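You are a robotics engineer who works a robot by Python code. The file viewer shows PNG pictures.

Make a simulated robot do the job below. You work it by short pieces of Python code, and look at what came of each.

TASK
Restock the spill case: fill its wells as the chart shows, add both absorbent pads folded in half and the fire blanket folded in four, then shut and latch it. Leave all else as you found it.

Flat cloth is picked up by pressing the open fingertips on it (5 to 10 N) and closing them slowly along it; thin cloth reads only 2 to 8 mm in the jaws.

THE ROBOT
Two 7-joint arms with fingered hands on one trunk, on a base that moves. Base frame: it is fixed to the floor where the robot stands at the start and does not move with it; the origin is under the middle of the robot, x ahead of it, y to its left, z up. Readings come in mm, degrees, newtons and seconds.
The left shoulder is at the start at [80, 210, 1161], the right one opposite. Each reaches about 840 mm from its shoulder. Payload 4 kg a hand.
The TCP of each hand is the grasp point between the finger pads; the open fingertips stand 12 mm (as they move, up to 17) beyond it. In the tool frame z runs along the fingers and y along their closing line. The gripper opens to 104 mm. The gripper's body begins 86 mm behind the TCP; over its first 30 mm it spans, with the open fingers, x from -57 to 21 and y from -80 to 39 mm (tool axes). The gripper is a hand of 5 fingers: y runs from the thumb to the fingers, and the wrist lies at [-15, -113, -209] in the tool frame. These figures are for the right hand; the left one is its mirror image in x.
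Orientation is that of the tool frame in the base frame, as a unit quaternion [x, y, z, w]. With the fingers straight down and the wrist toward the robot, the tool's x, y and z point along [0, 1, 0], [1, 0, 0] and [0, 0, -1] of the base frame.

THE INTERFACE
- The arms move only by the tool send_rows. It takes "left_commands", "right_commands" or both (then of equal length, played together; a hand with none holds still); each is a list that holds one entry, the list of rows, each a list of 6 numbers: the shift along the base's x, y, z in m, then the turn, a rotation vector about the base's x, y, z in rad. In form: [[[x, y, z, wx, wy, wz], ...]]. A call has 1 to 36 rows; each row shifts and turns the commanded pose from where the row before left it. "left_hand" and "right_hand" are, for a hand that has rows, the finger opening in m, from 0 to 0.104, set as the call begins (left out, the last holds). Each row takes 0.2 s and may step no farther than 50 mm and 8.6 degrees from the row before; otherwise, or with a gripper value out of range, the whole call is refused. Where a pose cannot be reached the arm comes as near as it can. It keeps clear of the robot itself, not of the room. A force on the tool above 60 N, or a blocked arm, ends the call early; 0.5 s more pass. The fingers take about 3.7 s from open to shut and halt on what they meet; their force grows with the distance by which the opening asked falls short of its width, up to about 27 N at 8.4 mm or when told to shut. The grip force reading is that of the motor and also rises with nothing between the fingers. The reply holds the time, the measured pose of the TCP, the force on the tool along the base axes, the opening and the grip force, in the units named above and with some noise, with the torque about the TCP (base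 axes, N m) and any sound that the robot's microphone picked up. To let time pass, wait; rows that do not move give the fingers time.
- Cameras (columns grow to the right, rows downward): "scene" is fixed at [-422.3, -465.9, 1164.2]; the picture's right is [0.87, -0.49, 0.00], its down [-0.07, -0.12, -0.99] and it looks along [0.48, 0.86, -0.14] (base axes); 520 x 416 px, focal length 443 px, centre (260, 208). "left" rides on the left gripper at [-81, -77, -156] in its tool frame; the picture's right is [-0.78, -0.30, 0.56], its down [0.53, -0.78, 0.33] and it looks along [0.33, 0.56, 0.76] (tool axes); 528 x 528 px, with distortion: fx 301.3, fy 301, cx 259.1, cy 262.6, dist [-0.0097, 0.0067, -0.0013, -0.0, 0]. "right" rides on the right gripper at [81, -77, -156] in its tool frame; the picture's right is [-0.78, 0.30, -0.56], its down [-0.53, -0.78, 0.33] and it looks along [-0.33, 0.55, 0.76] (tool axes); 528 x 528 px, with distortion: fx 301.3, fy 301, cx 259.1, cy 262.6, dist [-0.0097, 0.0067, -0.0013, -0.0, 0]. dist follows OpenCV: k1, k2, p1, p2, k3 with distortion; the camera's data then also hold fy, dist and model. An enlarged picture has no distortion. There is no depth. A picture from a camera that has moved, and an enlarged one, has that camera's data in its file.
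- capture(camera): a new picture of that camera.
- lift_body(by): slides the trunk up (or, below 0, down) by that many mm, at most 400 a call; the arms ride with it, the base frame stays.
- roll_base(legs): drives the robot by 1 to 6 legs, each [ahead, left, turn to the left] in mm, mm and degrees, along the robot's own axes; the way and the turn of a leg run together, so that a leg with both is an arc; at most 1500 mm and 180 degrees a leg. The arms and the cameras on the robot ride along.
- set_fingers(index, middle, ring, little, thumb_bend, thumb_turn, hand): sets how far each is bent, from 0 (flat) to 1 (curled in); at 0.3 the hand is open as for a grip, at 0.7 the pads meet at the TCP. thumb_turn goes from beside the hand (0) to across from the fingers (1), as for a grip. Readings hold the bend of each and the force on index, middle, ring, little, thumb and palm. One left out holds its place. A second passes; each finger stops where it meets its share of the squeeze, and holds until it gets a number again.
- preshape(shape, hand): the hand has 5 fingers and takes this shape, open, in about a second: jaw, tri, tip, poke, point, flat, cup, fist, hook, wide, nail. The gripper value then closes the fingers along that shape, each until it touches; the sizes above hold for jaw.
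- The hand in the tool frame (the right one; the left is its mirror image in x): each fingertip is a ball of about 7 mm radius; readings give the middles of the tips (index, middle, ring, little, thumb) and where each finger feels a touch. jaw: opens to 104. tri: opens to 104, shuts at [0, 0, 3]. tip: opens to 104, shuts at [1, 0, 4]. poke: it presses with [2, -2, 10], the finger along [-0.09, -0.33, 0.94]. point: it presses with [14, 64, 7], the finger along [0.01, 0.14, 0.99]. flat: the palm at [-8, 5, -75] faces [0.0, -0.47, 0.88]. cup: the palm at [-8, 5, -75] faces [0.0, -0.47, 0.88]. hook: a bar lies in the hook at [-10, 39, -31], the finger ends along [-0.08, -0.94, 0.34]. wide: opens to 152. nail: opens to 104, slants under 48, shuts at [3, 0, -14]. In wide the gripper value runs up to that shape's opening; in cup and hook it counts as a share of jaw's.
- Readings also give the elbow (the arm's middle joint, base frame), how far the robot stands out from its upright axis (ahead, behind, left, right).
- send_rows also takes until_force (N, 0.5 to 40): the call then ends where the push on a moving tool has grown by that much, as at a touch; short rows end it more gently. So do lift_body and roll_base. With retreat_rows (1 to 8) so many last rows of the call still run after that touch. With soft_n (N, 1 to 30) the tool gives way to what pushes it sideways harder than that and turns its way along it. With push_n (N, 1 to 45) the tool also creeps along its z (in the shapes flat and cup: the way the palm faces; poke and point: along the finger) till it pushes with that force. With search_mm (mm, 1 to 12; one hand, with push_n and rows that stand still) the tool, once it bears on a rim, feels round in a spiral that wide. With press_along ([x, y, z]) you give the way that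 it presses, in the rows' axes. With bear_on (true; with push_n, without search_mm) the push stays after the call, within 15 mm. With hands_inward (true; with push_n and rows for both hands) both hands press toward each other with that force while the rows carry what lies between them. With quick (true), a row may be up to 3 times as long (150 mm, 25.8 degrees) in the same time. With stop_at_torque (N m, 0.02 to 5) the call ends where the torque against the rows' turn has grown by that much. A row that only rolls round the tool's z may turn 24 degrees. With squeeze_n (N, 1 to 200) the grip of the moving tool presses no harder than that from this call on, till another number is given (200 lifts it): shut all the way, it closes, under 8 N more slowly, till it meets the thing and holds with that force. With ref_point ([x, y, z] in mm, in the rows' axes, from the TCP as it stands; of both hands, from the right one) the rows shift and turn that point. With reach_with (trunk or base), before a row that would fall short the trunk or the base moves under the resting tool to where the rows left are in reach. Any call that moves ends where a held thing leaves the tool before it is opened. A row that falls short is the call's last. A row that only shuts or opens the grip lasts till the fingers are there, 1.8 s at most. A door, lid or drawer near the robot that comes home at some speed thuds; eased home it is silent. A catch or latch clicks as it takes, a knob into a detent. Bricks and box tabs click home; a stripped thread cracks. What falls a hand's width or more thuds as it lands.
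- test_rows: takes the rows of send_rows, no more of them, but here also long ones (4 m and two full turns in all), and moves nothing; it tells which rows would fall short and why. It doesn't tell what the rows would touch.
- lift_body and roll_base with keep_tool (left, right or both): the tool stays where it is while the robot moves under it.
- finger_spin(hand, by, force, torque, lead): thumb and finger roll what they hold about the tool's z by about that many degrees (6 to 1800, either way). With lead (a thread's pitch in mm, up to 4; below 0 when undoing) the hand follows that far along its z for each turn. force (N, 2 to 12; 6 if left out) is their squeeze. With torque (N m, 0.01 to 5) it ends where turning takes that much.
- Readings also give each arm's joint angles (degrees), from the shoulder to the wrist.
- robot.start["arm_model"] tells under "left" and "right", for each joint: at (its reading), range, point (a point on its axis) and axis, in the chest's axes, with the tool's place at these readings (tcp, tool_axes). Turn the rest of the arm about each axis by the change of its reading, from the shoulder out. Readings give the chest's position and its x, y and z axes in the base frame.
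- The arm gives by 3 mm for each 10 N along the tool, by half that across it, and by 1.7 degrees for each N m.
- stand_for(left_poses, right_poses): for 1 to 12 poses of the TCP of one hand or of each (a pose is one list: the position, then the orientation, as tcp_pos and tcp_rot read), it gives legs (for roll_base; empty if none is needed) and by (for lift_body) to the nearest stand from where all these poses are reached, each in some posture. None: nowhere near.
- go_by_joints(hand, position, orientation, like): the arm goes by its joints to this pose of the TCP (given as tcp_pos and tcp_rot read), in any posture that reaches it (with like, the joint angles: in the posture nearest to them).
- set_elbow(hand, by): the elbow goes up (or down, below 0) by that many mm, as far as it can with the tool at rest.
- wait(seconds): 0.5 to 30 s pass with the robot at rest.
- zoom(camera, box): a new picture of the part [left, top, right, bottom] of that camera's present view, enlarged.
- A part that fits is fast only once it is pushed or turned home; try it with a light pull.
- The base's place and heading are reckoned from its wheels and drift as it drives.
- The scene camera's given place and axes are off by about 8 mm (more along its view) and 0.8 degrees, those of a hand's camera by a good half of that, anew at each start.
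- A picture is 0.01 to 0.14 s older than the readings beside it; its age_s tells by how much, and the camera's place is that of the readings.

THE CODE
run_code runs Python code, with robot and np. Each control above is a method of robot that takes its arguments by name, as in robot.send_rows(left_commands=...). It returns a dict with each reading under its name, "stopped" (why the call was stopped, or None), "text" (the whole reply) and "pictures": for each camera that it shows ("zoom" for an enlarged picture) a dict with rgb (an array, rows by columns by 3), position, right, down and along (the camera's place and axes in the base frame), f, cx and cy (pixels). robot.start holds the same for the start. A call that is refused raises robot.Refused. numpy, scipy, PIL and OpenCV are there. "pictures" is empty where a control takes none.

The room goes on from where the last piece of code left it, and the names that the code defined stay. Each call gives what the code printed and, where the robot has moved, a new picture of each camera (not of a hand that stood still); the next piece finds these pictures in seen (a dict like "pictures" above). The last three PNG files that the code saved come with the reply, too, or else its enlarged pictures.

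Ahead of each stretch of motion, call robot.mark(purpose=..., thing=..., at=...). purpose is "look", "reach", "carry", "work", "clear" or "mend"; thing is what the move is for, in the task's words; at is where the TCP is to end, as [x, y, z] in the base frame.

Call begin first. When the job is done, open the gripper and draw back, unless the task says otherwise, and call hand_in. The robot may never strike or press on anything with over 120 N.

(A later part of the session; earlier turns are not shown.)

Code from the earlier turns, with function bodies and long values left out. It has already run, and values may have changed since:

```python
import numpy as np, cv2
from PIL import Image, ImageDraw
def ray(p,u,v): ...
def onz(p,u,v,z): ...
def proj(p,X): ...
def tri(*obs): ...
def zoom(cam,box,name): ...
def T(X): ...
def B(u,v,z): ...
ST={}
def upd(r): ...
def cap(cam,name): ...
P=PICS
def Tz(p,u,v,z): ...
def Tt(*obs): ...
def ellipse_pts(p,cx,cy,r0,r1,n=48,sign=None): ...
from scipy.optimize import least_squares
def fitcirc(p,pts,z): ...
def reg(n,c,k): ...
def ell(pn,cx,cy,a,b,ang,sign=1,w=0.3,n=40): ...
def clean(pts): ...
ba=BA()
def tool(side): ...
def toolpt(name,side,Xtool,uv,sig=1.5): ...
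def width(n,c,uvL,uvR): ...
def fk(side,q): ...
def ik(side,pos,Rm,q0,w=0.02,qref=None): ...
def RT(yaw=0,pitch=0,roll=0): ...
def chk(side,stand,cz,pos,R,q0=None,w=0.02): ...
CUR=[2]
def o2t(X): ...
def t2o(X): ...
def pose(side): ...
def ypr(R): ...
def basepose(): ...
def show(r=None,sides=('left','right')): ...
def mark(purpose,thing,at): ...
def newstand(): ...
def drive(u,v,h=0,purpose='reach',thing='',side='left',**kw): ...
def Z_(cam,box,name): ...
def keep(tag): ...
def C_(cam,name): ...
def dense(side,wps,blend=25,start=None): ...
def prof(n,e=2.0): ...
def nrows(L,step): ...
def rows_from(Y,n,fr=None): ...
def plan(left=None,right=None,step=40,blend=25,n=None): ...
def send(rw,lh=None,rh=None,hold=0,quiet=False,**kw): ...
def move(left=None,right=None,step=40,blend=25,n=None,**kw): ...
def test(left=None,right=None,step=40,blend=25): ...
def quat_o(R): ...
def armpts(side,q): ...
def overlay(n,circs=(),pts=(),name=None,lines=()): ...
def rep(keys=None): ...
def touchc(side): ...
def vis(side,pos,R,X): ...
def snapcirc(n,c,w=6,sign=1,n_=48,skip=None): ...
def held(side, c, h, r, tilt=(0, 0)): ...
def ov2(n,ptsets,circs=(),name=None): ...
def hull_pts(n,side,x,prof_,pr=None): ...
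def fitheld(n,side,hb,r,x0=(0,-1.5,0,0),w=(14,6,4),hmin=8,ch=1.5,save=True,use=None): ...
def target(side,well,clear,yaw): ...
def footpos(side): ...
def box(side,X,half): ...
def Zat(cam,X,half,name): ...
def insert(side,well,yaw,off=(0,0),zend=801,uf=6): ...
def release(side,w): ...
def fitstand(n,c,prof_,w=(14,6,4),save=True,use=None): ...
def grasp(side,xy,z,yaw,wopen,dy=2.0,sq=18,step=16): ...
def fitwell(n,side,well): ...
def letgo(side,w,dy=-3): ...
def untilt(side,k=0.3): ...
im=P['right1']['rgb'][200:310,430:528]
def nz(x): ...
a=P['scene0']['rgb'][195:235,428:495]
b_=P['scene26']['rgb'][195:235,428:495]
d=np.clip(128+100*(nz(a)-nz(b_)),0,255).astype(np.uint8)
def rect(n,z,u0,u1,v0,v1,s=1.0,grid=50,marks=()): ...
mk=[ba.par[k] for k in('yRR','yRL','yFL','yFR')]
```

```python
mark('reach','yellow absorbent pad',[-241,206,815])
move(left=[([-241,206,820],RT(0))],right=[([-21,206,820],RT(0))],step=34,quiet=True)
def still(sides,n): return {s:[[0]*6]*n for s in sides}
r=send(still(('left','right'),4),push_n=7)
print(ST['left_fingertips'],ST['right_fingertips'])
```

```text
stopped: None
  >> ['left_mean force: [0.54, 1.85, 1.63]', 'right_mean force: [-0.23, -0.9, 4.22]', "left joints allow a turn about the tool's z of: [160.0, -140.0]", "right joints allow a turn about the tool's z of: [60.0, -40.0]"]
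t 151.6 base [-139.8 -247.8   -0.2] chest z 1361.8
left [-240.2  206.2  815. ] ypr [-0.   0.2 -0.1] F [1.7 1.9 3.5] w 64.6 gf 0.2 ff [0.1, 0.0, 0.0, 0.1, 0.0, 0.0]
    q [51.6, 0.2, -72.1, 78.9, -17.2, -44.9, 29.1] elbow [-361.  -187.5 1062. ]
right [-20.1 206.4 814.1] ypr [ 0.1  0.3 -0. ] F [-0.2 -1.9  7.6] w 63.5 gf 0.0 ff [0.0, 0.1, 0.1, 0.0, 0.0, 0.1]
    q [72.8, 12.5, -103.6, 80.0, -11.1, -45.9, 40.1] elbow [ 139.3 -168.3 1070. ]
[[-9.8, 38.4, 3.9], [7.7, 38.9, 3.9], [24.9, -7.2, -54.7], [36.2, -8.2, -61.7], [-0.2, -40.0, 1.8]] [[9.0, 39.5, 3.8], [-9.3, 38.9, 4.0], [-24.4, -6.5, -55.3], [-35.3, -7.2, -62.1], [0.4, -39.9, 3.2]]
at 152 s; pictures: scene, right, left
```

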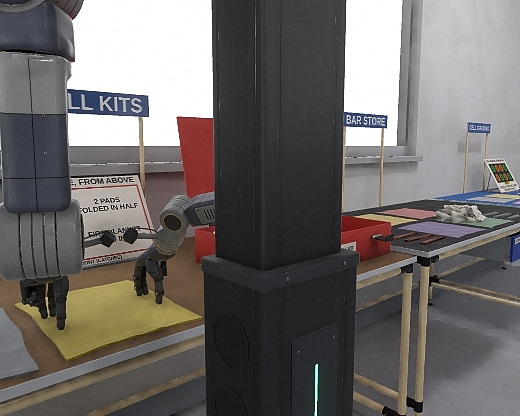

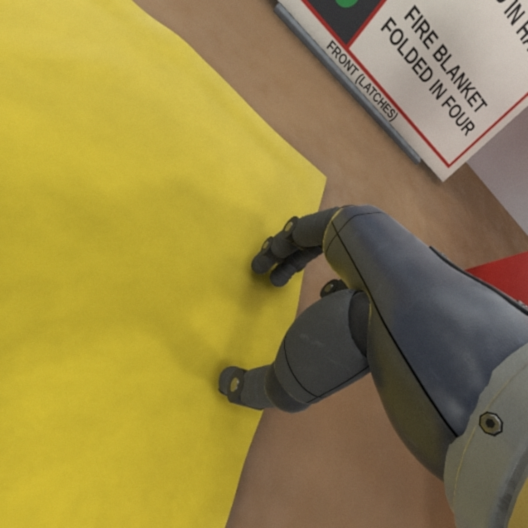

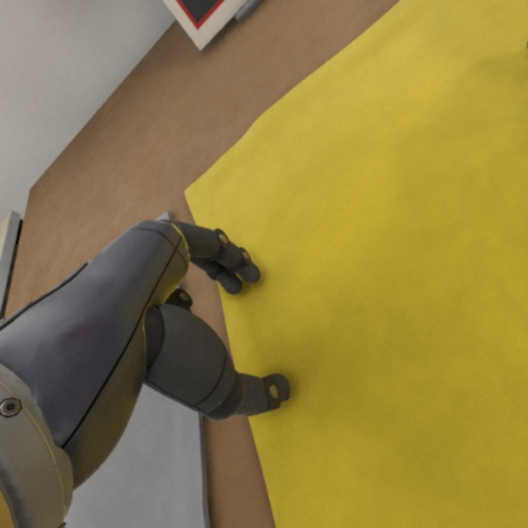

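```python
mark('work','yellow absorbent pad',[-241,206,813])
r=send(still(('left','right'),3),push_n=7,quiet=True);print(ST['left_force'],ST['right_force'],pose('left')[0],pose('right')[0])
r=send(still(('left','right'),14),push_n=7,lh=0,rh=0,squeeze_n=25)
print(ST['left_fingertips'],ST['right_fingertips'])
```

```text
[1.2, 2.2, 6.7] [-0.2, -1.8, 7.0] [-240.   206.5  814.6] [-20.1 206.2 813.9]
stopped: None
  >> ['left_mean force: [2.25, 1.7, 6.89]', 'right_mean force: [-1.08, -2.29, 6.85]', "left joints allow a turn about the tool's z of: [160.0, -140.0]", "right joints allow a turn about the tool's z of: [60.0, -40.0]"]
t 158.3 base [-139.8 -247.7   -0.2] chest z 1361.7
left [-239.   206.5  814.9] ypr [-0.2  0.2 -0.2] F [2.7 0.9 7.7] w 0.0 gf 24.7 ff [0.0, 0.0, 0.0, 0.1, 0.0, 0.0]
    q [51.1, 0.7, -72.3, 78.7, -16.9, -45.0, 29.8] elbow [-362.8 -186.2 1062. ]
right [-20.5 205.9 814.8] ypr [0.1 0.1 0.1] F [-1.4 -1.6  5.8] w 0.0 gf 24.9 ff [0.1, 0.1, 0.0, 0.0, 0.0, 0.0]
    q [72.5, 12.4, -103.2, 80.1, -10.8, -46.2, 39.8] elbow [ 139.3 -168.3 1070. ]
[[-9.4, 1.3, 3.6], [10.2, 1.9, 4.2], [25.9, -4.3, -66.5], [37.6, -6.0, -70.7], [-0.6, -14.0, 4.7]] [[8.7, 2.9, 4.4], [-9.3, 3.8, 4.3], [-24.7, -3.9, -65.9], [-36.8, -4.4, -70.7], [0.4, -14.6, 4.4]]
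at 158 s; pictures: scene, right, left
```

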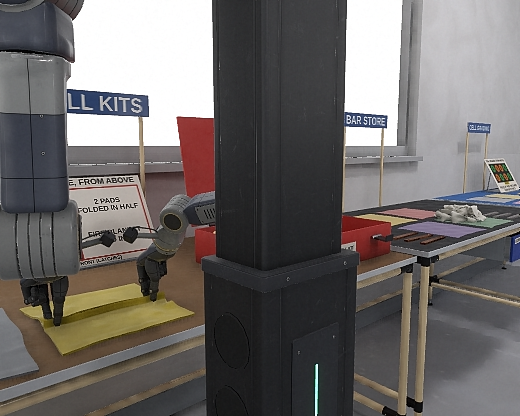

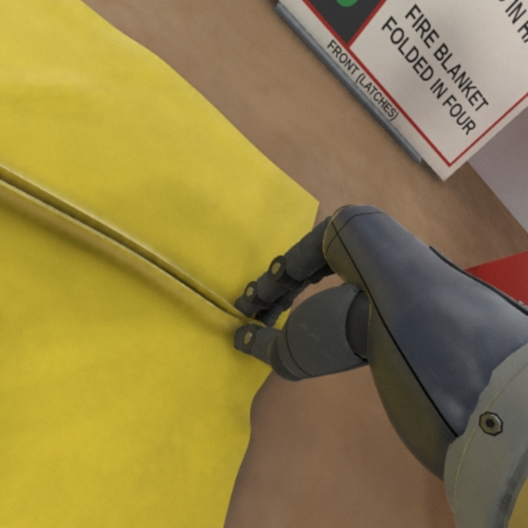

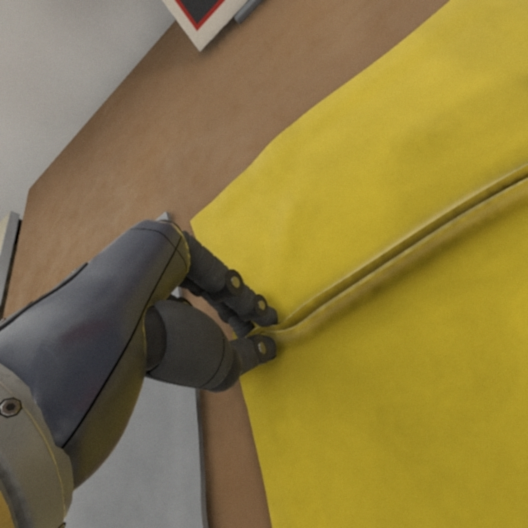

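```python
keep('27')
Z_('scene',[0,270,210,380],'s27a')
mark('work','yellow absorbent pad',[-241,206,1020])
pl,pr=pose('left')[0],pose('right')[0]
move(left=[[pl[0],206,930]],right=[[pr[0],206,930]],step=16)
Z_('scene',[0,220,210,388],'s28a')
```

```text
stopped: None
  >> ["left joints allow a turn about the tool's z of: [210.0, -80.0]", "right joints allow a turn about the tool's z of: [80.0, -210.0]"]
t 160.5 base [-139.8 -247.8   -0.2] chest z 1361.7
left [-239.9  205.6  927. ] ypr [-0.   0.1 -0.1] F [ 1.8  2.1 -2.1] w 0.0 gf 25.1 ff [0.0, 0.0, 0.0, 0.0, 0.0, 0.0]
    q [47.6, 3.6, -70.9, 99.5, -12.0, -66.6, 25.7] elbow [-374.4 -176.1 1062. ]
right [-19.8 205.8 927.3] ypr [-0.  -0.1  0. ] F [-1.8 -0.8 -1.3] w 0.0 gf 24.7 ff [0.0, 0.0, 0.0, 0.0, 0.0, 0.0]
    q [68.3, 15.1, -96.4, 100.8, -4.3, -67.0, 33.2] elbow [ 148.9 -159.8 1073. ]
at 161 s; pictures: scene, right, left, s27a.png, s28a.png
```

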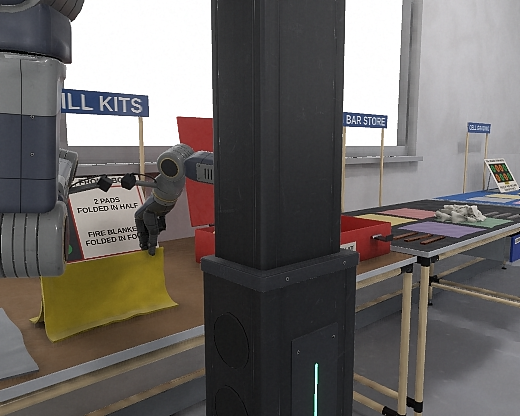

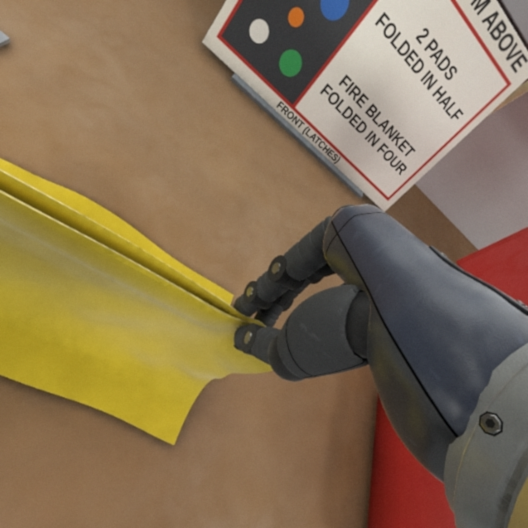

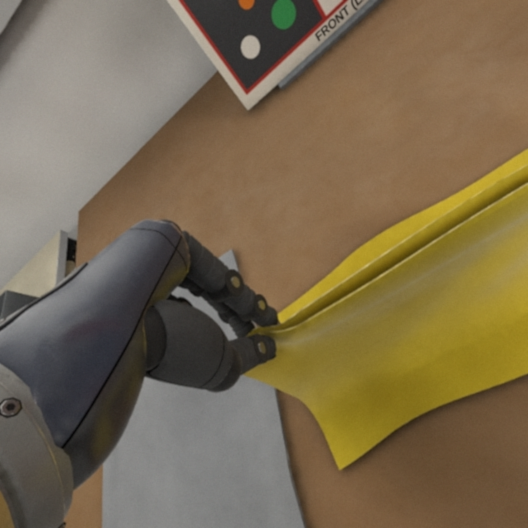

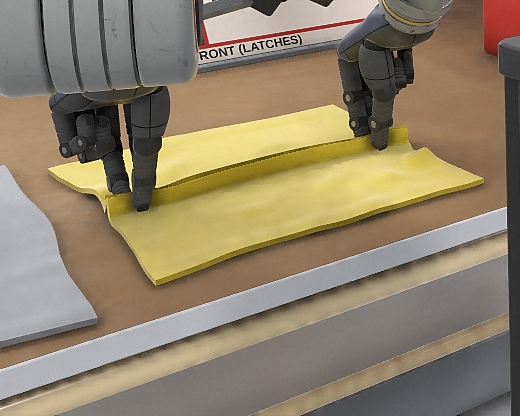

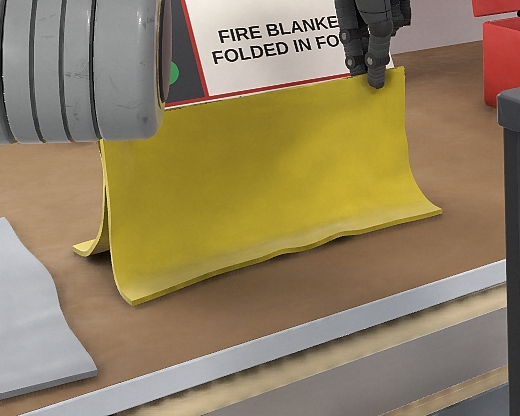

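```python
mark('carry','yellow absorbent pad',[-240,250,1110])
move(left=[[-240,206,1000],[-240,250,1112]],right=[[-20,206,1000],[-20,250,1112]],step=22,blend=40)
upd(robot.wait(seconds=1.0))
Z_('scene',[0,130,240,322],'s29a')
```

```text
stopped: None
  >> ["left joints allow a turn about the tool's z of: [210.0, -30.0]", "right joints allow a turn about the tool's z of: [30.0, -210.0]"]
t 163.8 base [-139.8 -247.8   -0.2] chest z 1361.5
left [-240.3  249.4 1110.9] ypr [-0.  0.  0.] F [2.7 0.5 0.2] w 0.0 gf 25.0 ff [0.1, 0.0, 0.0, 0.0, 0.0, 0.0]
    q [23.5, 41.5, -54.0, 108.0, 13.7, -100.1, 39.0] elbow [-443.1   -2.1 1129. ]
right [ -20.2  249.6 1111.3] ypr [-0.  0.  0.] F [-2.7 -1.4 -0.2] w 0.0 gf 25.1 ff [0.0, 0.0, 0.0, 0.0, 0.1, 0.0]
    q [31.8, 44.3, -59.7, 109.4, 19.1, -98.0, 39.9] elbow [ 189.    -7.4 1140. ]
at 165 s; pictures: scene, right, left, s29a.png
```

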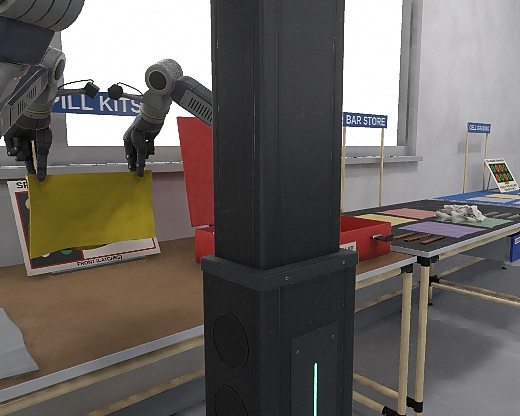

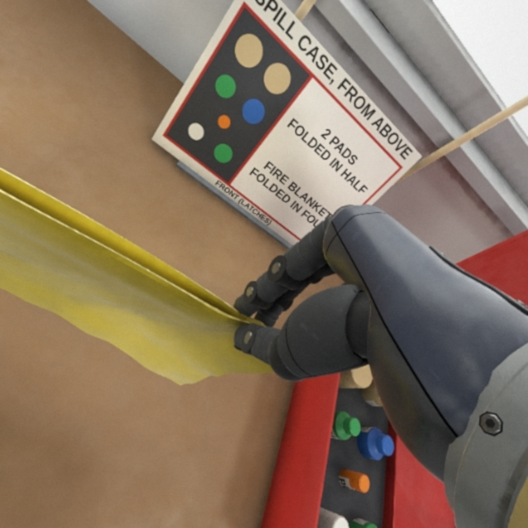

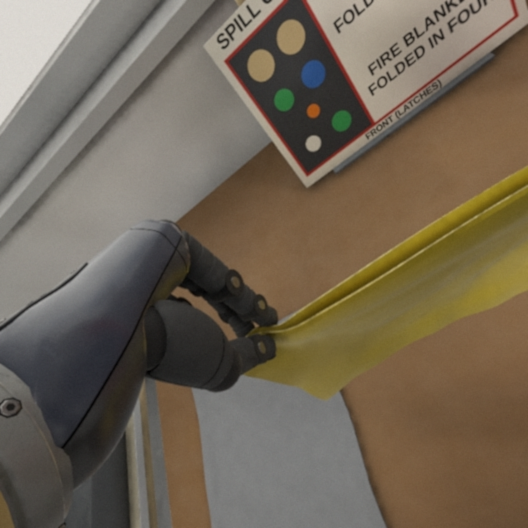

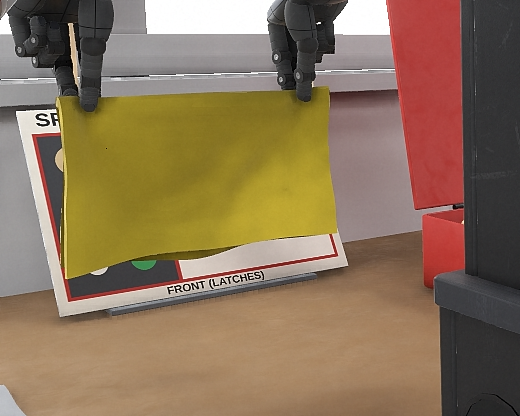

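```python
keep('29')
print(ba.onplane('s29a',[(65,279),(336,233),(60,97),(329,87),(170,255)],1,245))
show(drive(640,-250,0,'carry','yellow absorbent pad'))
upd(robot.wait(seconds=0.5))
```

```text
[[-271.8  245.   939.3]
 [  14.8  245.   943.8]
 [-264.4  245.  1112.3]
 [  12.5  245.  1111.4]
 [-172.8  245.   947.2]]
stopped: None
t 169.4 base [ 627.4 -249.4    0.8] chest z 1361.5
left [ 523.   248.1 1110.8] ypr [0.5 0.  0. ] F [3.2 1.2 0.1] w 0.0 gf 25.0 ff [0.0, 0.0, 0.1, 0.0, 0.1, 0.0]
    q [23.5, 41.5, -54.0, 108.0, 13.7, -100.2, 39.0] elbow [ 324.3   -5.1 1129. ]
right [ 743.2  251.1 1111.9] ypr [ 0.5 -0.  -0.1] F [-2.4 -0.9 -0.7] w 0.0 gf 25.2 ff [0.1, 0.0, 0.0, 0.1, 0.0, 0.0]
    q [31.7, 44.4, -59.6, 109.3, 19.2, -98.0, 39.9] elbow [ 955.5   -4.1 1140. ]
at 170 s; pictures: scene, right, left
```

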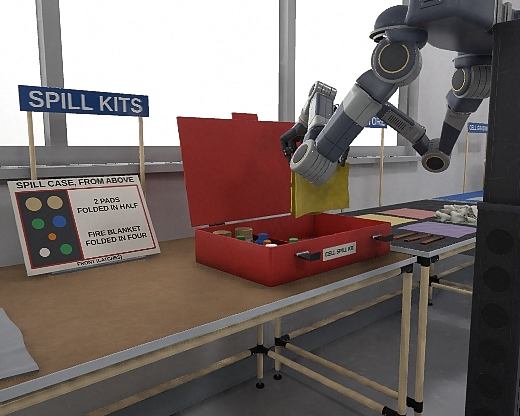

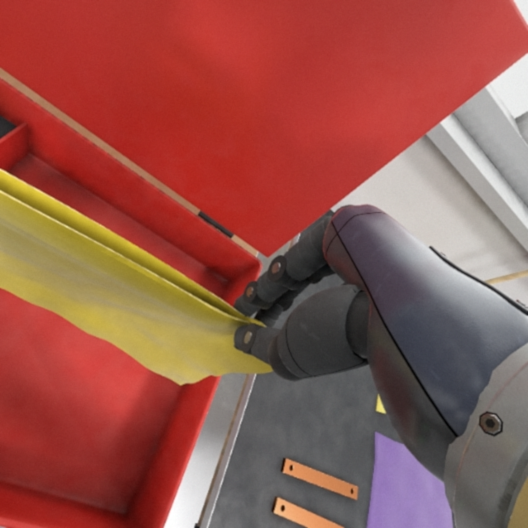

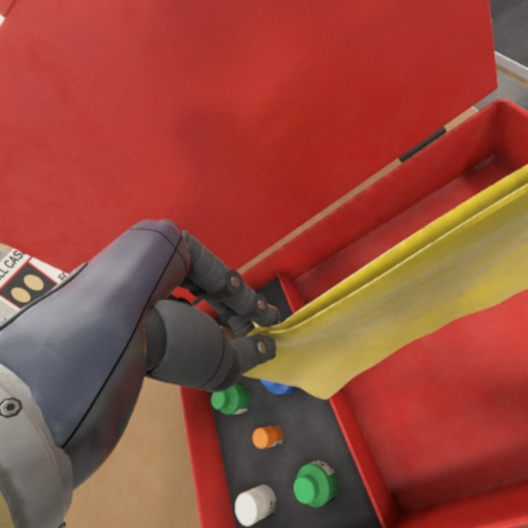

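```python
keep('30')
def fixed(name,X): ba.par[name]=np.array(X,float)
for k,h in (('white',87),('greenF',92),('orange',84.5),('greenM',92),('blue',88.8),('tanL',93),('tanR',93)):
    w=ba.par['w_'+k];fixed('top_'+k,[w[0],w[1],805+h])
fixed('lidBR',[832.5,446,913.6]);fixed('lidBL',[256.2,449.6,913.8]);fixed('divT',[471.2,429.7,868.9])
def reloc(obs,sig=1.5):
    k='st%d'%CUR[0];O=[(n,np.array(ba.par[l] if isinstance(l,str) else l,float)[:3],np.array(uv,float)) for n,l,uv in obs];x0=ba.par[k].copy()
    def f(x):
        ba.par[k]=x;r=np.concatenate([(ba.proj(n,X)-uv)*301/P[n]['f'] for n,X,uv in O])/sig
        return np.r_[r/np.power(1+r*r/4,0.25),(x-x0)/[25,25,2]]
    s=least_squares(f,x0);ba.par[k]=s.x
    print('stand',s.x,'res px',[(np.round(ba.proj(n,X)-uv,1)).tolist() for n,X,uv in O]);show()
reloc([('left30','top_white',(248,510)),('left30','top_greenF',(309,490)),('left30','top_orange',(261,438)),('left30','top_greenM',(219,402)),('left30','lidBR',(497,88)),('right30','lidBR',(268,256)),('right30','divT',(28,123)),('left30','divT',(281,273))])
print('lid TL',ba.onplane('s3a',(26,36),0,256),'TR',ba.onplane('s3a',(293,50),0,832),'tab',ba.tri(('s3a',145,28),('scene26',232,113))[0] if 0 else '')
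```

```text
stand [  -3.3 -365.6   10.3] res px [[0.4, 0.8], [-1.7, 0.1], [0.3, 0.2], [1.3, -3.1], [-0.6, -0.7], [-0.1, 1.1], [-1.4, 2.9], [-3.3, -1.9]]
t 170.0 base [ 626.4 -250.     0.1] chest z 1361.5
left [ 528.4  248.7 1110.9] ypr [-0.2  0.   0. ] F [3.3 1.  0. ] w 0.0 gf 24.6 ff [0.0, 0.1, 0.1, 0.0, 0.0, 0.1]
    q [23.5, 41.5, -54.0, 108.0, 13.7, -100.2, 39.0] elbow [ 325.8   -2.5 1129. ]
right [ 748.7  249.2 1111.7] ypr [-0.2  0.   0. ] F [-2.2 -0.8 -1. ] w 0.0 gf 25.0 ff [0.0, 0.1, 0.0, 0.0, 0.0, 0.0]
    q [31.7, 44.4, -59.6, 109.3, 19.2, -98.0, 39.9] elbow [ 957.    -8.3 1140. ]
lid TL [ 256.   522.2 1263.7] TR [ 832.   520.7 1262. ] tab
at 170 s; pictures: none, as the robot has not moved
```

```python
UL,UR=535,755
def both(pts,ul=None,ur=None,**kw):
    ul=UL if ul is None else ul;ur=UR if ur is None else ur
    return move(left=[([ul,v,z],RT(0,pt)) for v,z,pt in pts],right=[([ur,v,z],RT(0,pt)) for v,z,pt in pts],**kw)
mark('carry','yellow absorbent pad',[UL,240,832])
both([(375,1060,0),(404,992,0)],step=22,blend=50,hold=2)
```

```text
stopped: None
  >> ['left_mean force: [0.73, 2.69, 0.18]', 'right_mean force: [-1.55, -1.18, 0.49]', "left joints allow a turn about the tool's z of: [80.0, -70.0]", "right joints allow a turn about the tool's z of: [80.0, -80.0]"]
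t 173.3 base [ 626.4 -250.     0.1] chest z 1361.7
left [535.  403.6 991.8] ypr [-0.2  0.   0.1] F [1.3 2.5 0.3] w 0.0 gf 25.5 ff [0.0, 0.1, 0.0, 0.0, 0.1, 0.0]
    q [11.9, 48.7, -50.3, 61.7, 15.3, -64.7, 34.6] elbow [ 356.7   38.6 1154. ]
right [755.1 404.4 991.9] ypr [-0.1  0.   0. ] F [-1.8 -0.7  0.3] w 0.0 gf 25.5 ff [0.1, 0.1, 0.0, 0.0, 0.0, 0.1]
    q [19.0, 49.8, -55.8, 63.4, 20.3, -63.2, 32.7] elbow [ 923.7   32.3 1160. ]
at 173 s; pictures: scene, right, left
```

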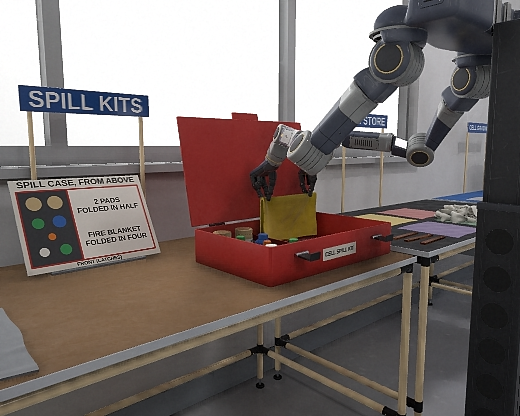

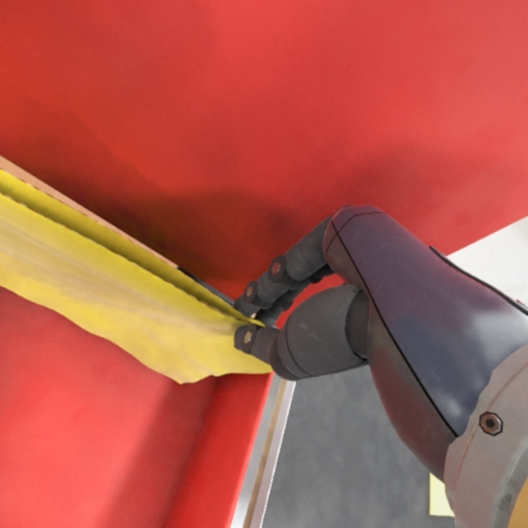

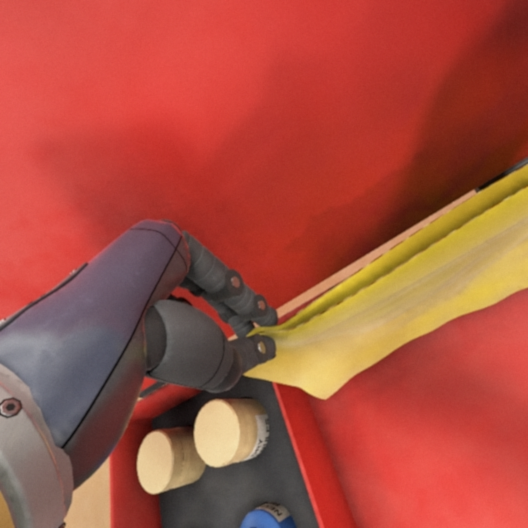

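```python
both([(401,970,0),(365,950,3),(238,832,15)],step=16,blend=14)
```

```text
stopped: None
  >> ["left joints allow a turn about the tool's z of: [0.0, -140.0]", "right joints allow a turn about the tool's z of: [30.0, -10.0]"]
t 178.5 base [ 626.4 -250.     0.1] chest z 1361.8
left [535.3 238.3 833. ] ypr [ 0.2 15.   0.1] F [1.5 2.8 1.8] w 0.0 gf 25.4 ff [0.0, 0.0, 0.0, 0.1, 0.0, 0.1]
    q [37.3, -3.5, -56.7, 77.2, -37.3, -29.5, 43.6] elbow [ 420.5 -203.6 1063. ]
right [754.5 236.8 832.8] ypr [ 0.3 15.   0.2] F [-3.3  0.5  1.6] w 0.0 gf 25.0 ff [0.1, 0.0, 0.1, 0.1, 0.0, 0.0]
    q [56.1, -10.3, -58.9, 79.4, -18.1, -22.4, 11.0] elbow [ 792.3 -221.3 1069. ]
at 178 s; pictures: scene, right, left
```

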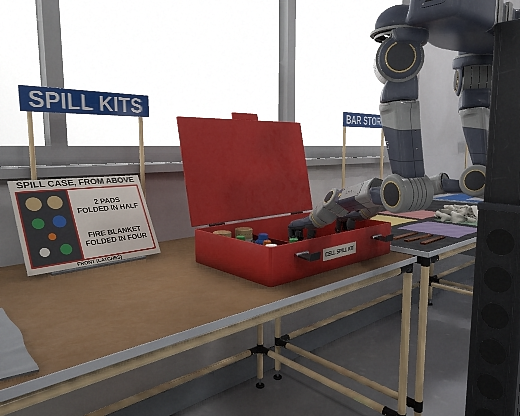

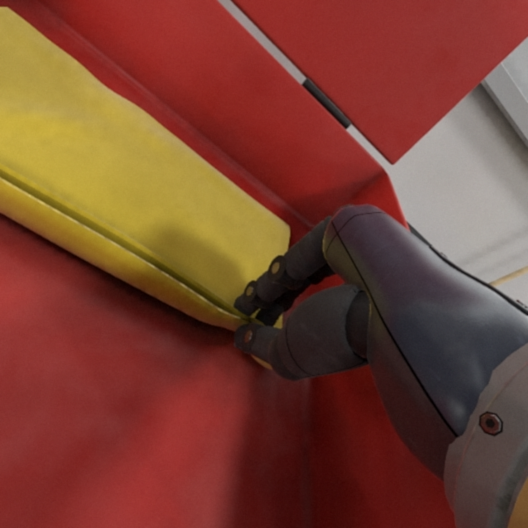

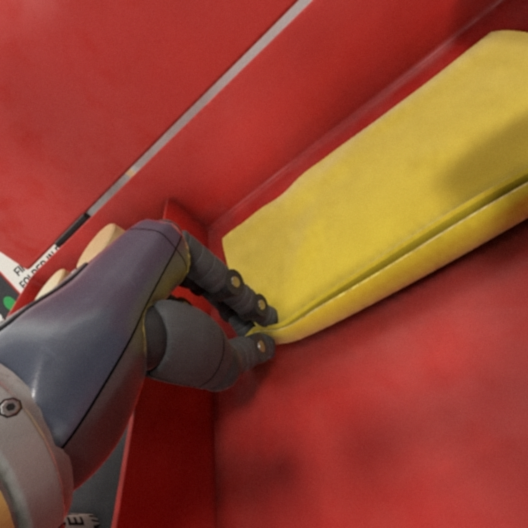

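```python
keep('31')
mark('clear','yellow absorbent pad',[UL,230,990])
r=send(still(('left','right'),6),lh=34,rh=34,quiet=True);print(ST['left_gripper_width'],ST['right_gripper_width'])
both([(234,880,14),(225,985,0)],step=30,blend=30,lh=64,rh=64)
for k,c in (('left','left32'),('right','right32')): C_(k,c)
Image.fromarray(np.hstack([rect(n,815,440,860,60,460,1.25) for n in('left32','right32')])).save('rect.png')
```

```text
35.7 36.5
stopped: None
  >> ["left joints allow a turn about the tool's z of: [210.0, -60.0]", "right joints allow a turn about the tool's z of: [70.0, -210.0]"]
t 182.3 base [ 626.4 -250.     0.1] chest z 1361.6
left [535.3 224.  985. ] ypr [ 0.   0.2 -0.2] F [-0.2  1.7 -0.7] w 62.3 gf 0.1 ff [0.0, 0.0, 0.1, 0.0, 0.1, 0.0]
    q [30.3, 15.5, -59.1, 103.3, -5.4, -78.9, 31.6] elbow [ 365.8 -118.5 1070. ]
right [755.3 225.  986.1] ypr [-0.5  0.2 -0.1] F [-0.6 -0.6 -0.4] w 62.3 gf 0.0 ff [0.0, 0.1, 0.0, 0.0, 0.0, 0.0]
    q [45.4, 16.7, -68.9, 105.3, -1.0, -77.6, 27.6] elbow [ 905.4 -130.  1072. ]
at 182 s; pictures: scene, right, left, left32.png, right32.png, rect.png
```

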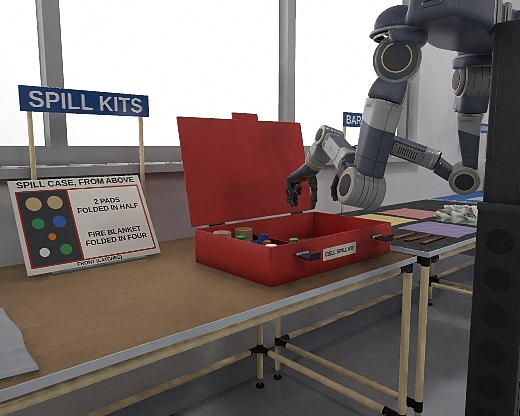

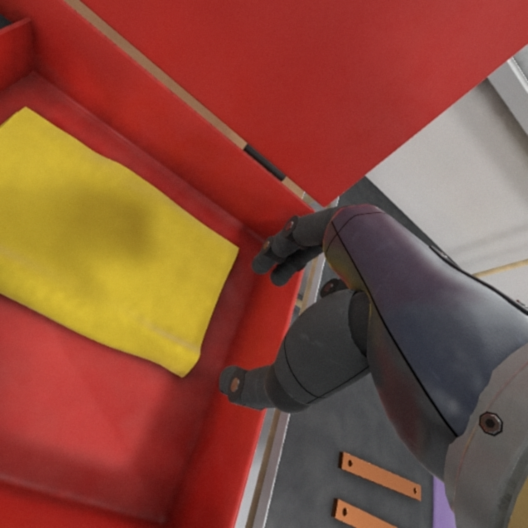

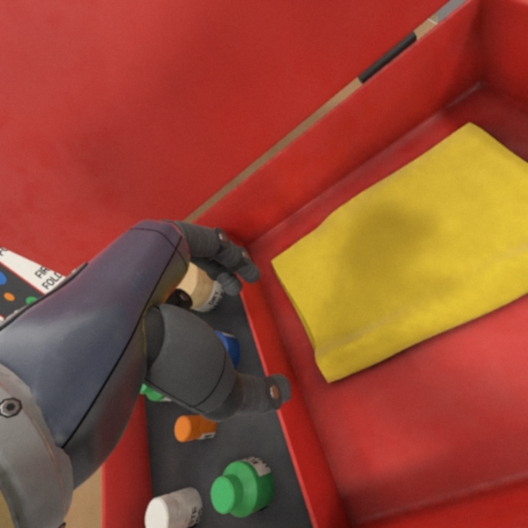

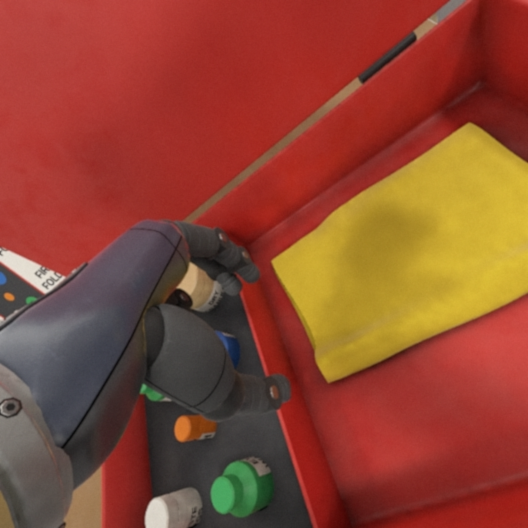

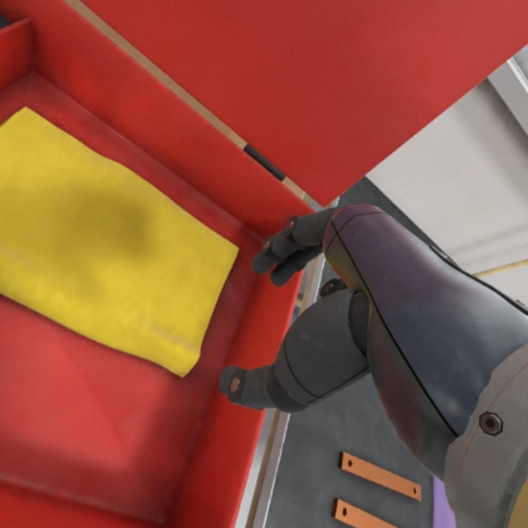

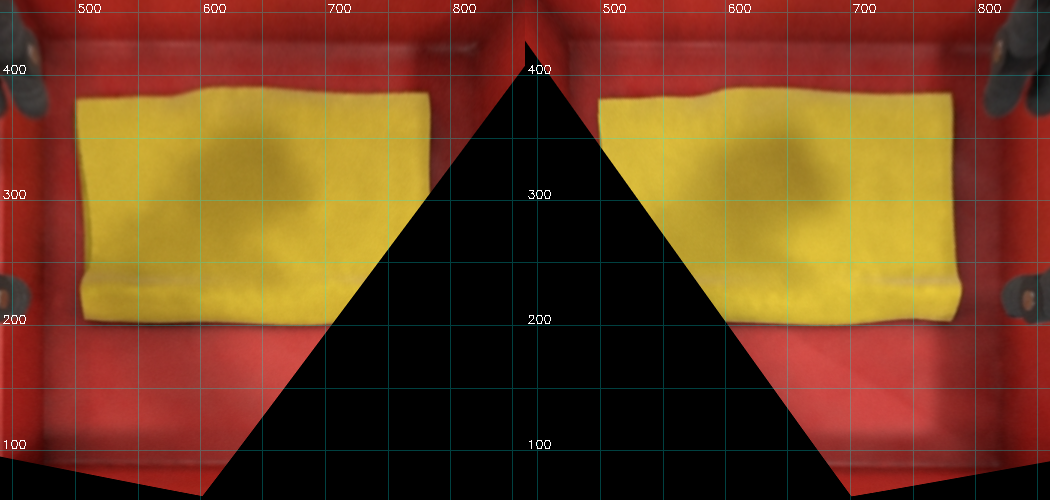

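```python
show(drive(-452,-262,0,'reach','grey absorbent pad'))
```

```text
stopped: None
t 188.1 base [-432.  -250.8   -0.4] chest z 1361.6
left [-520.1  225.2  985. ] ypr [-0.1  0.2 -0.2] F [ 1.  -0.2 -0.8] w 62.3 gf 0.0 ff [0.0, 0.0, 0.0, 0.1, 0.0, 0.1]
    q [30.2, 15.6, -59.1, 103.2, -5.4, -78.8, 31.6] elbow [-692.1 -117.7 1070. ]
right [-300.3  225.4  985.3] ypr [-0.5  0.2 -0.1] F [-1.2 -2.   0.6] w 62.3 gf 0.1 ff [0.0, 0.0, 0.0, 0.0, 0.0, 0.1]
    q [45.2, 16.7, -68.8, 105.1, -1.0, -77.4, 27.7] elbow [-151.5 -129.3 1072. ]
at 188 s; pictures: scene, right, left
```

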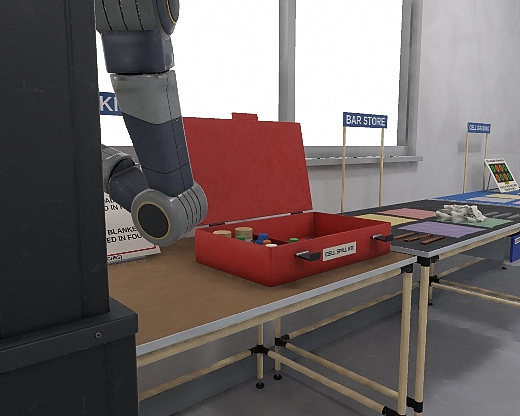

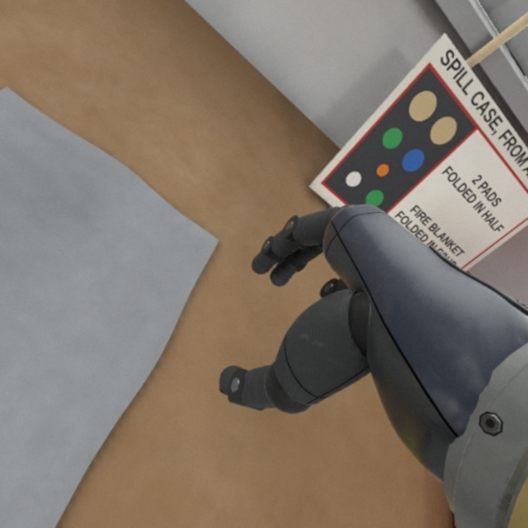

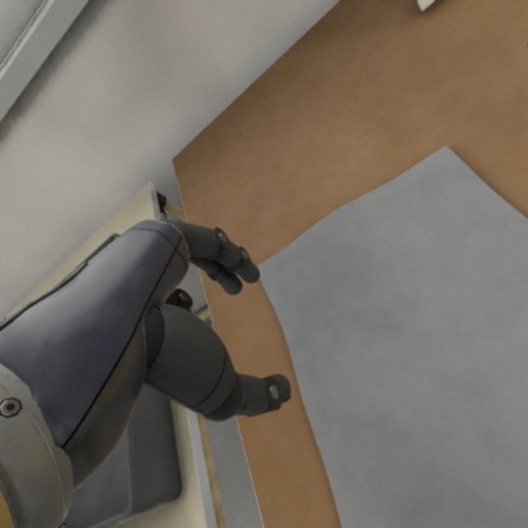

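```python
keep('33')
reloc([('right33','gRL',(7,87)),('right33','gRR',(219,241)),('left33','gRR',(446,145)),('left33','tRL',(172,159))])
mk=[ba.par[k] for k in('gRR','gRL','gFR')]
Image.fromarray(np.hstack([rect(n,805,-670,-250,-20,440,1.1,marks=mk) for n in('left33','right33','left10')])).save('rect.png')
print(ba.onz('l3b',(454,233),805),ba.onz('left10',[(140,471),(297,450)],805))
```

```text
stand [ -10.8 -372.6   10.7] res px [[0.6, 1.0], [-0.5, -0.4], [-0.4, 0.9], [0.1, -0.1]]
t 188.1 base [-438.7 -254.5   -0.8] chest z 1361.6
left [-523.   222.1  985. ] ypr [-0.5  0.2 -0.2] F [ 1.  -0.2 -0.8] w 62.3 gf 0.0 ff [0.0, 0.0, 0.0, 0.1, 0.0, 0.1]
    q [30.2, 15.6, -59.1, 103.2, -5.4, -78.8, 31.6] elbow [-697.7 -119.4 1070. ]
right [-303.3  220.7  985.3] ypr [-1.   0.2 -0.1] F [-1.2 -2.   0.6] w 62.3 gf 0.1 ff [0.0, 0.0, 0.0, 0.0, 0.0, 0.1]
    q [45.2, 16.7, -68.8, 105.1, -1.0, -77.4, 27.7] elbow [-157.2 -135.3 1072. ]
[-608.3   30.6  805. ] [[-602.4   30.5  805. ]
 [-323.3   17.2  805. ]]
at 188 s; pictures: rect.png
```

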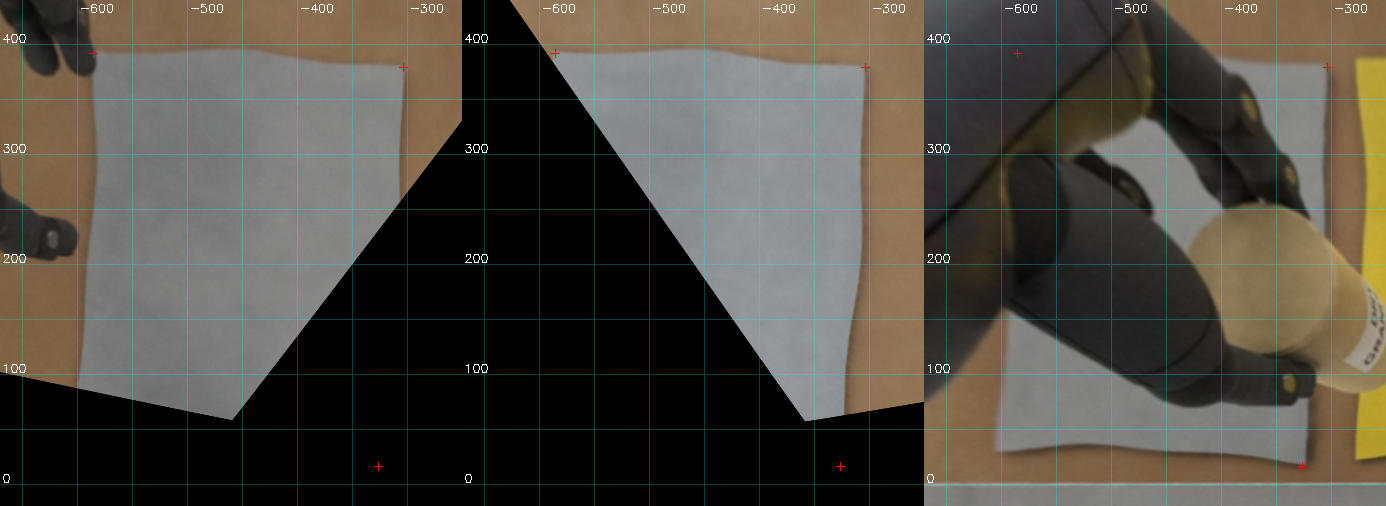

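```python
mark('reach','grey absorbent pad',[-560,211,815])
move(left=[([-560,211,900],RT(-2.6)),([-560,211,817],RT(-2.6))],right=[([-340,201,900],RT(-2.6)),([-340,201,817],RT(-2.6))],step=32,blend=50,quiet=True)
mark('work','grey absorbent pad',[-560,211,813])
r=send(still(('left','right'),6),push_n=7,quiet=True);print(ST['left_force'],ST['right_force'],pose('left')[0],pose('right')[0])
r=send(still(('left','right'),13),push_n=7,lh=0,rh=0,squeeze_n=25)
```

```text
[0.6, -0.1, 7.5] [-0.7, -0.9, 7.2] [-559.9  211.9  814.3] [-341.2  200.9  814.8]
stopped: None
  >> ['left_mean force: [-0.24, 0.27, 7.03]', 'right_mean force: [-2.05, 0.3, 6.85]', "left joints allow a turn about the tool's z of: [150.0, -140.0]", "right joints allow a turn about the tool's z of: [130.0, -160.0]"]
t 198.2 base [-438.8 -254.5   -0.8] chest z 1361.6
left [-560.4  212.6  815.1] ypr [-2.5  0.2 -0.1] F [ 0.1 -0.3  7.5] w 0.0 gf 25.3 ff [0.0, 0.0, 0.0, 0.0, 0.0, 0.1]
    q [40.5, 0.2, -53.8, 78.9, -10.1, -42.7, 16.9] elbow [-653.2 -190.9 1062. ]
right [-341.7  201.3  815. ] ypr [-2.6  0.2 -0. ] F [-2.   0.7  6.8] w 5.7 gf 24.7 ff [0.0, 0.0, 0.0, 0.0, 0.0, 0.0]
    q [45.3, 2.6, -70.4, 78.1, -19.2, -46.8, 36.9] elbow [-209.6 -186.4 1061.9]
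at 198 s; pictures: scene, right, left
```

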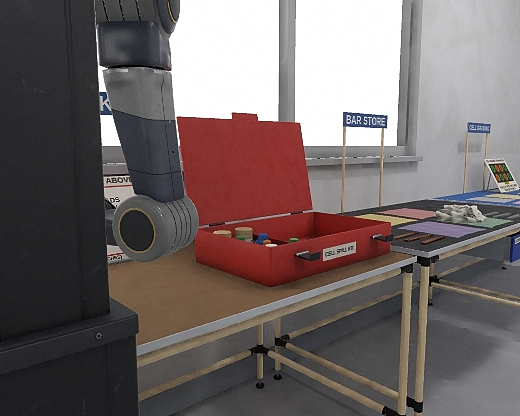

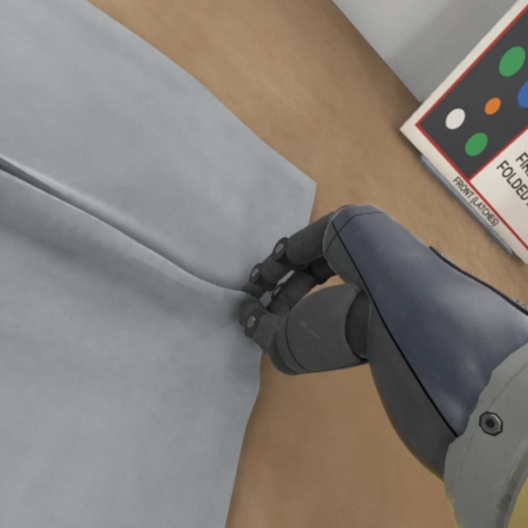

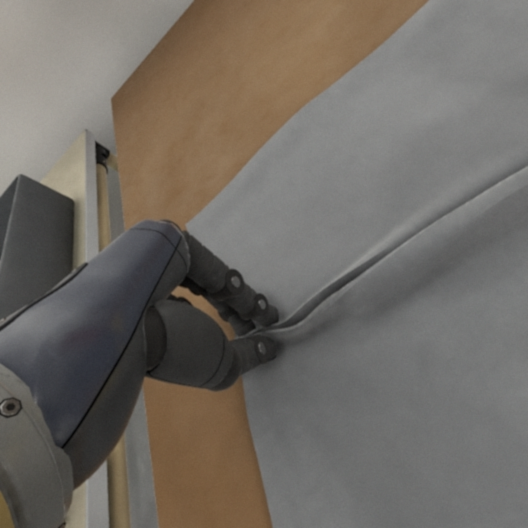

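```python
keep('34')
print(ST['left_fingertips'],ST['right_fingertips'])
mark('work','grey absorbent pad',[-550,250,1112])
move(left=[([-560,212,935],RT(-2.6))],right=[([-341,201,935],RT(-2.6))],step=18)
print(ST['left_fingertips'],ST['right_fingertips'])
```

```text
[[-9.9, 2.3, 4.6], [9.0, 2.9, 3.8], [24.9, -3.7, -64.5], [36.6, -6.5, -70.4], [0.0, -15.1, 3.5]] [[8.7, 14.2, 4.8], [-11.8, 6.2, 2.3], [-25.0, -4.0, -66.2], [-36.4, -5.3, -71.2], [3.7, -1.7, -0.8]]
stopped: None
  >> ["left joints allow a turn about the tool's z of: [210.0, -90.0]", "right joints allow a turn about the tool's z of: [80.0, -220.0]"]
t 200.6 base [-438.8 -254.5   -0.8] chest z 1361.6
left [-559.7  210.7  930.9] ypr [-2.9  0.   0. ] F [0.6 1.3 0.1] w 0.0 gf 25.1 ff [0.1, 0.0, 0.0, 0.1, 0.1, 0.1]
    q [38.2, 2.0, -52.8, 100.3, -6.8, -65.3, 13.8] elbow [-659.7 -182.5 1061. ]
right [-340.   200.9  931.2] ypr [-2.6 -0.2 -0.2] F [-0.1 -0.4  0.1] w 5.3 gf 24.8 ff [0.1, 0.0, 0.1, 0.1, 0.1, 0.1]
    q [41.9, 6.0, -68.5, 99.2, -12.9, -69.3, 31.1] elbow [-197.8 -172.3 1063. ]
[[-9.9, 2.3, 4.6], [9.0, 4.6, 3.7], [24.9, -3.7, -64.5], [36.6, -6.5, -70.4], [0.2, -14.2, 4.2]] [[8.7, 14.2, 4.8], [-11.8, 6.2, 2.3], [-25.0, -4.0, -66.2], [-36.4, -5.3, -71.2], [3.7, -1.7, -0.8]]
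at 201 s; pictures: scene, right, left
```

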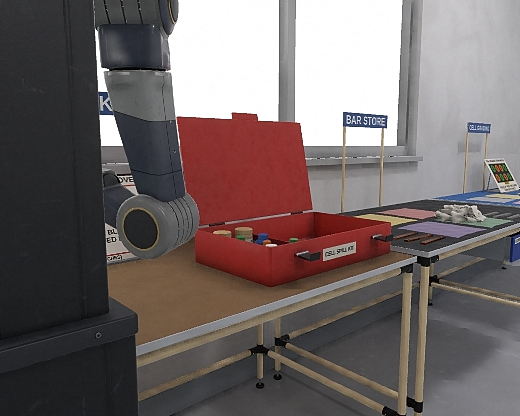

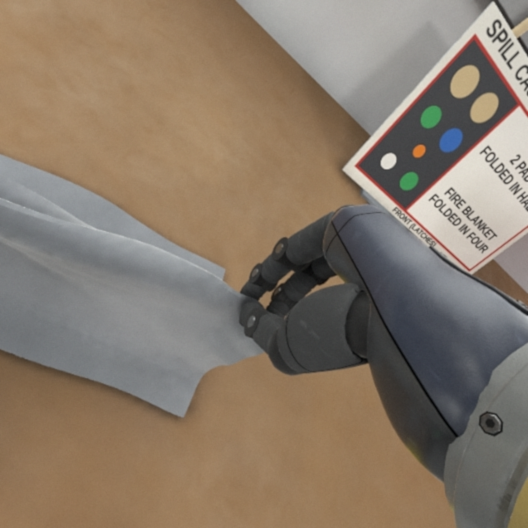

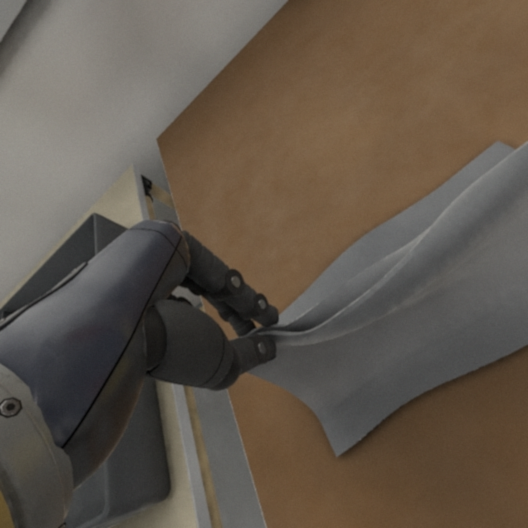

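```python
keep('35')
print('right front',ba.onz('right35',(183,416),804),'right rear',ba.onz('right35',(226,270),804),ba.onz('left35',(497,141),804),'left front',ba.onz('left35',(337,457),804))
Image.fromarray(np.hstack([rect(n,805,-670,-250,-20,440,1.1) for n in('left35','right35')])).save('rect.png')
Z_('right',[170,230,330,390],'r35a')
Z_('left',[230,180,450,400],'l35a')
```

```text
right front [-316.1  141.3  804. ] right rear [-328.8  292.1  804. ] [-329.6  292.4  804. ] left front [-596.4  128.9  804. ]
at 201 s; pictures: rect.png, r35a.png, l35a.png
```

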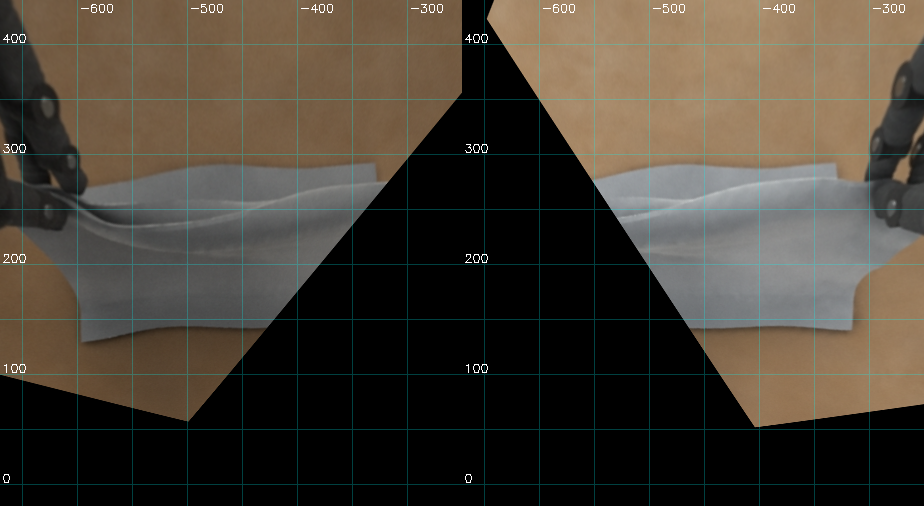

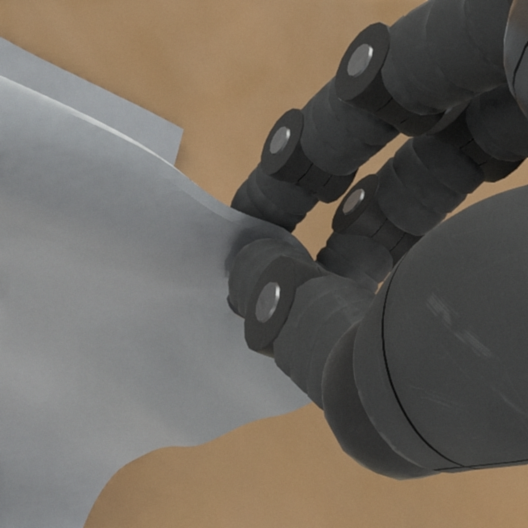

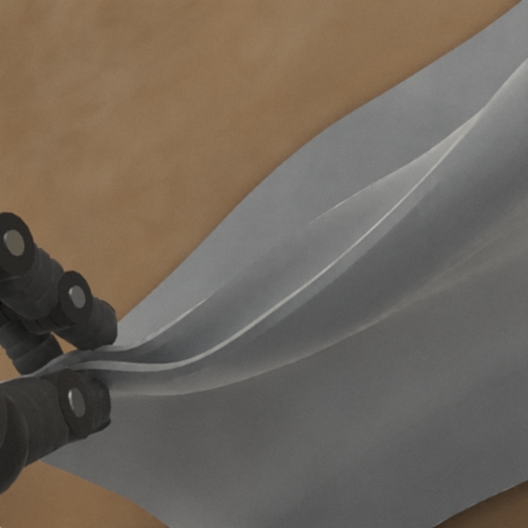

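```python
mark('carry','grey absorbent pad',[-545,250,1116])
move(left=[([-558,215,1000],RT(-2)),([-545,250,1116],RT(-0.8))],right=[([-338,203,1000],RT(-2)),([-322,238,1116],RT(-0.8))],step=22,blend=40)
```

```text
stopped: None
  >> ["left joints allow a turn about the tool's z of: [210.0, -30.0]", "right joints allow a turn about the tool's z of: [30.0, -210.0]"]
t 203.3 base [-438.8 -254.5   -0.8] chest z 1361.6
left [-544.6  250.2 1115.6] ypr [-0.7 -0.3  0.3] F [-0.2  1.4 -0.3] w 0.0 gf 24.9 ff [0.1, 0.1, 0.0, 0.0, 0.0, 0.0]
    q [20.9, 38.7, -46.3, 107.9, 11.2, -101.3, 32.5] elbow [-721.9  -11.  1119. ]
right [-322.4  238.2 1115.8] ypr [-0.7  0.   0.5] F [-3.  -1.4 -1. ] w 5.3 gf 24.5 ff [0.0, 0.0, 0.0, 0.0, 0.0, 0.0]
    q [25.4, 40.4, -52.7, 110.1, 14.4, -100.9, 37.0] elbow [-131.9  -17.9 1125. ]
at 203 s; pictures: scene, right, left
```

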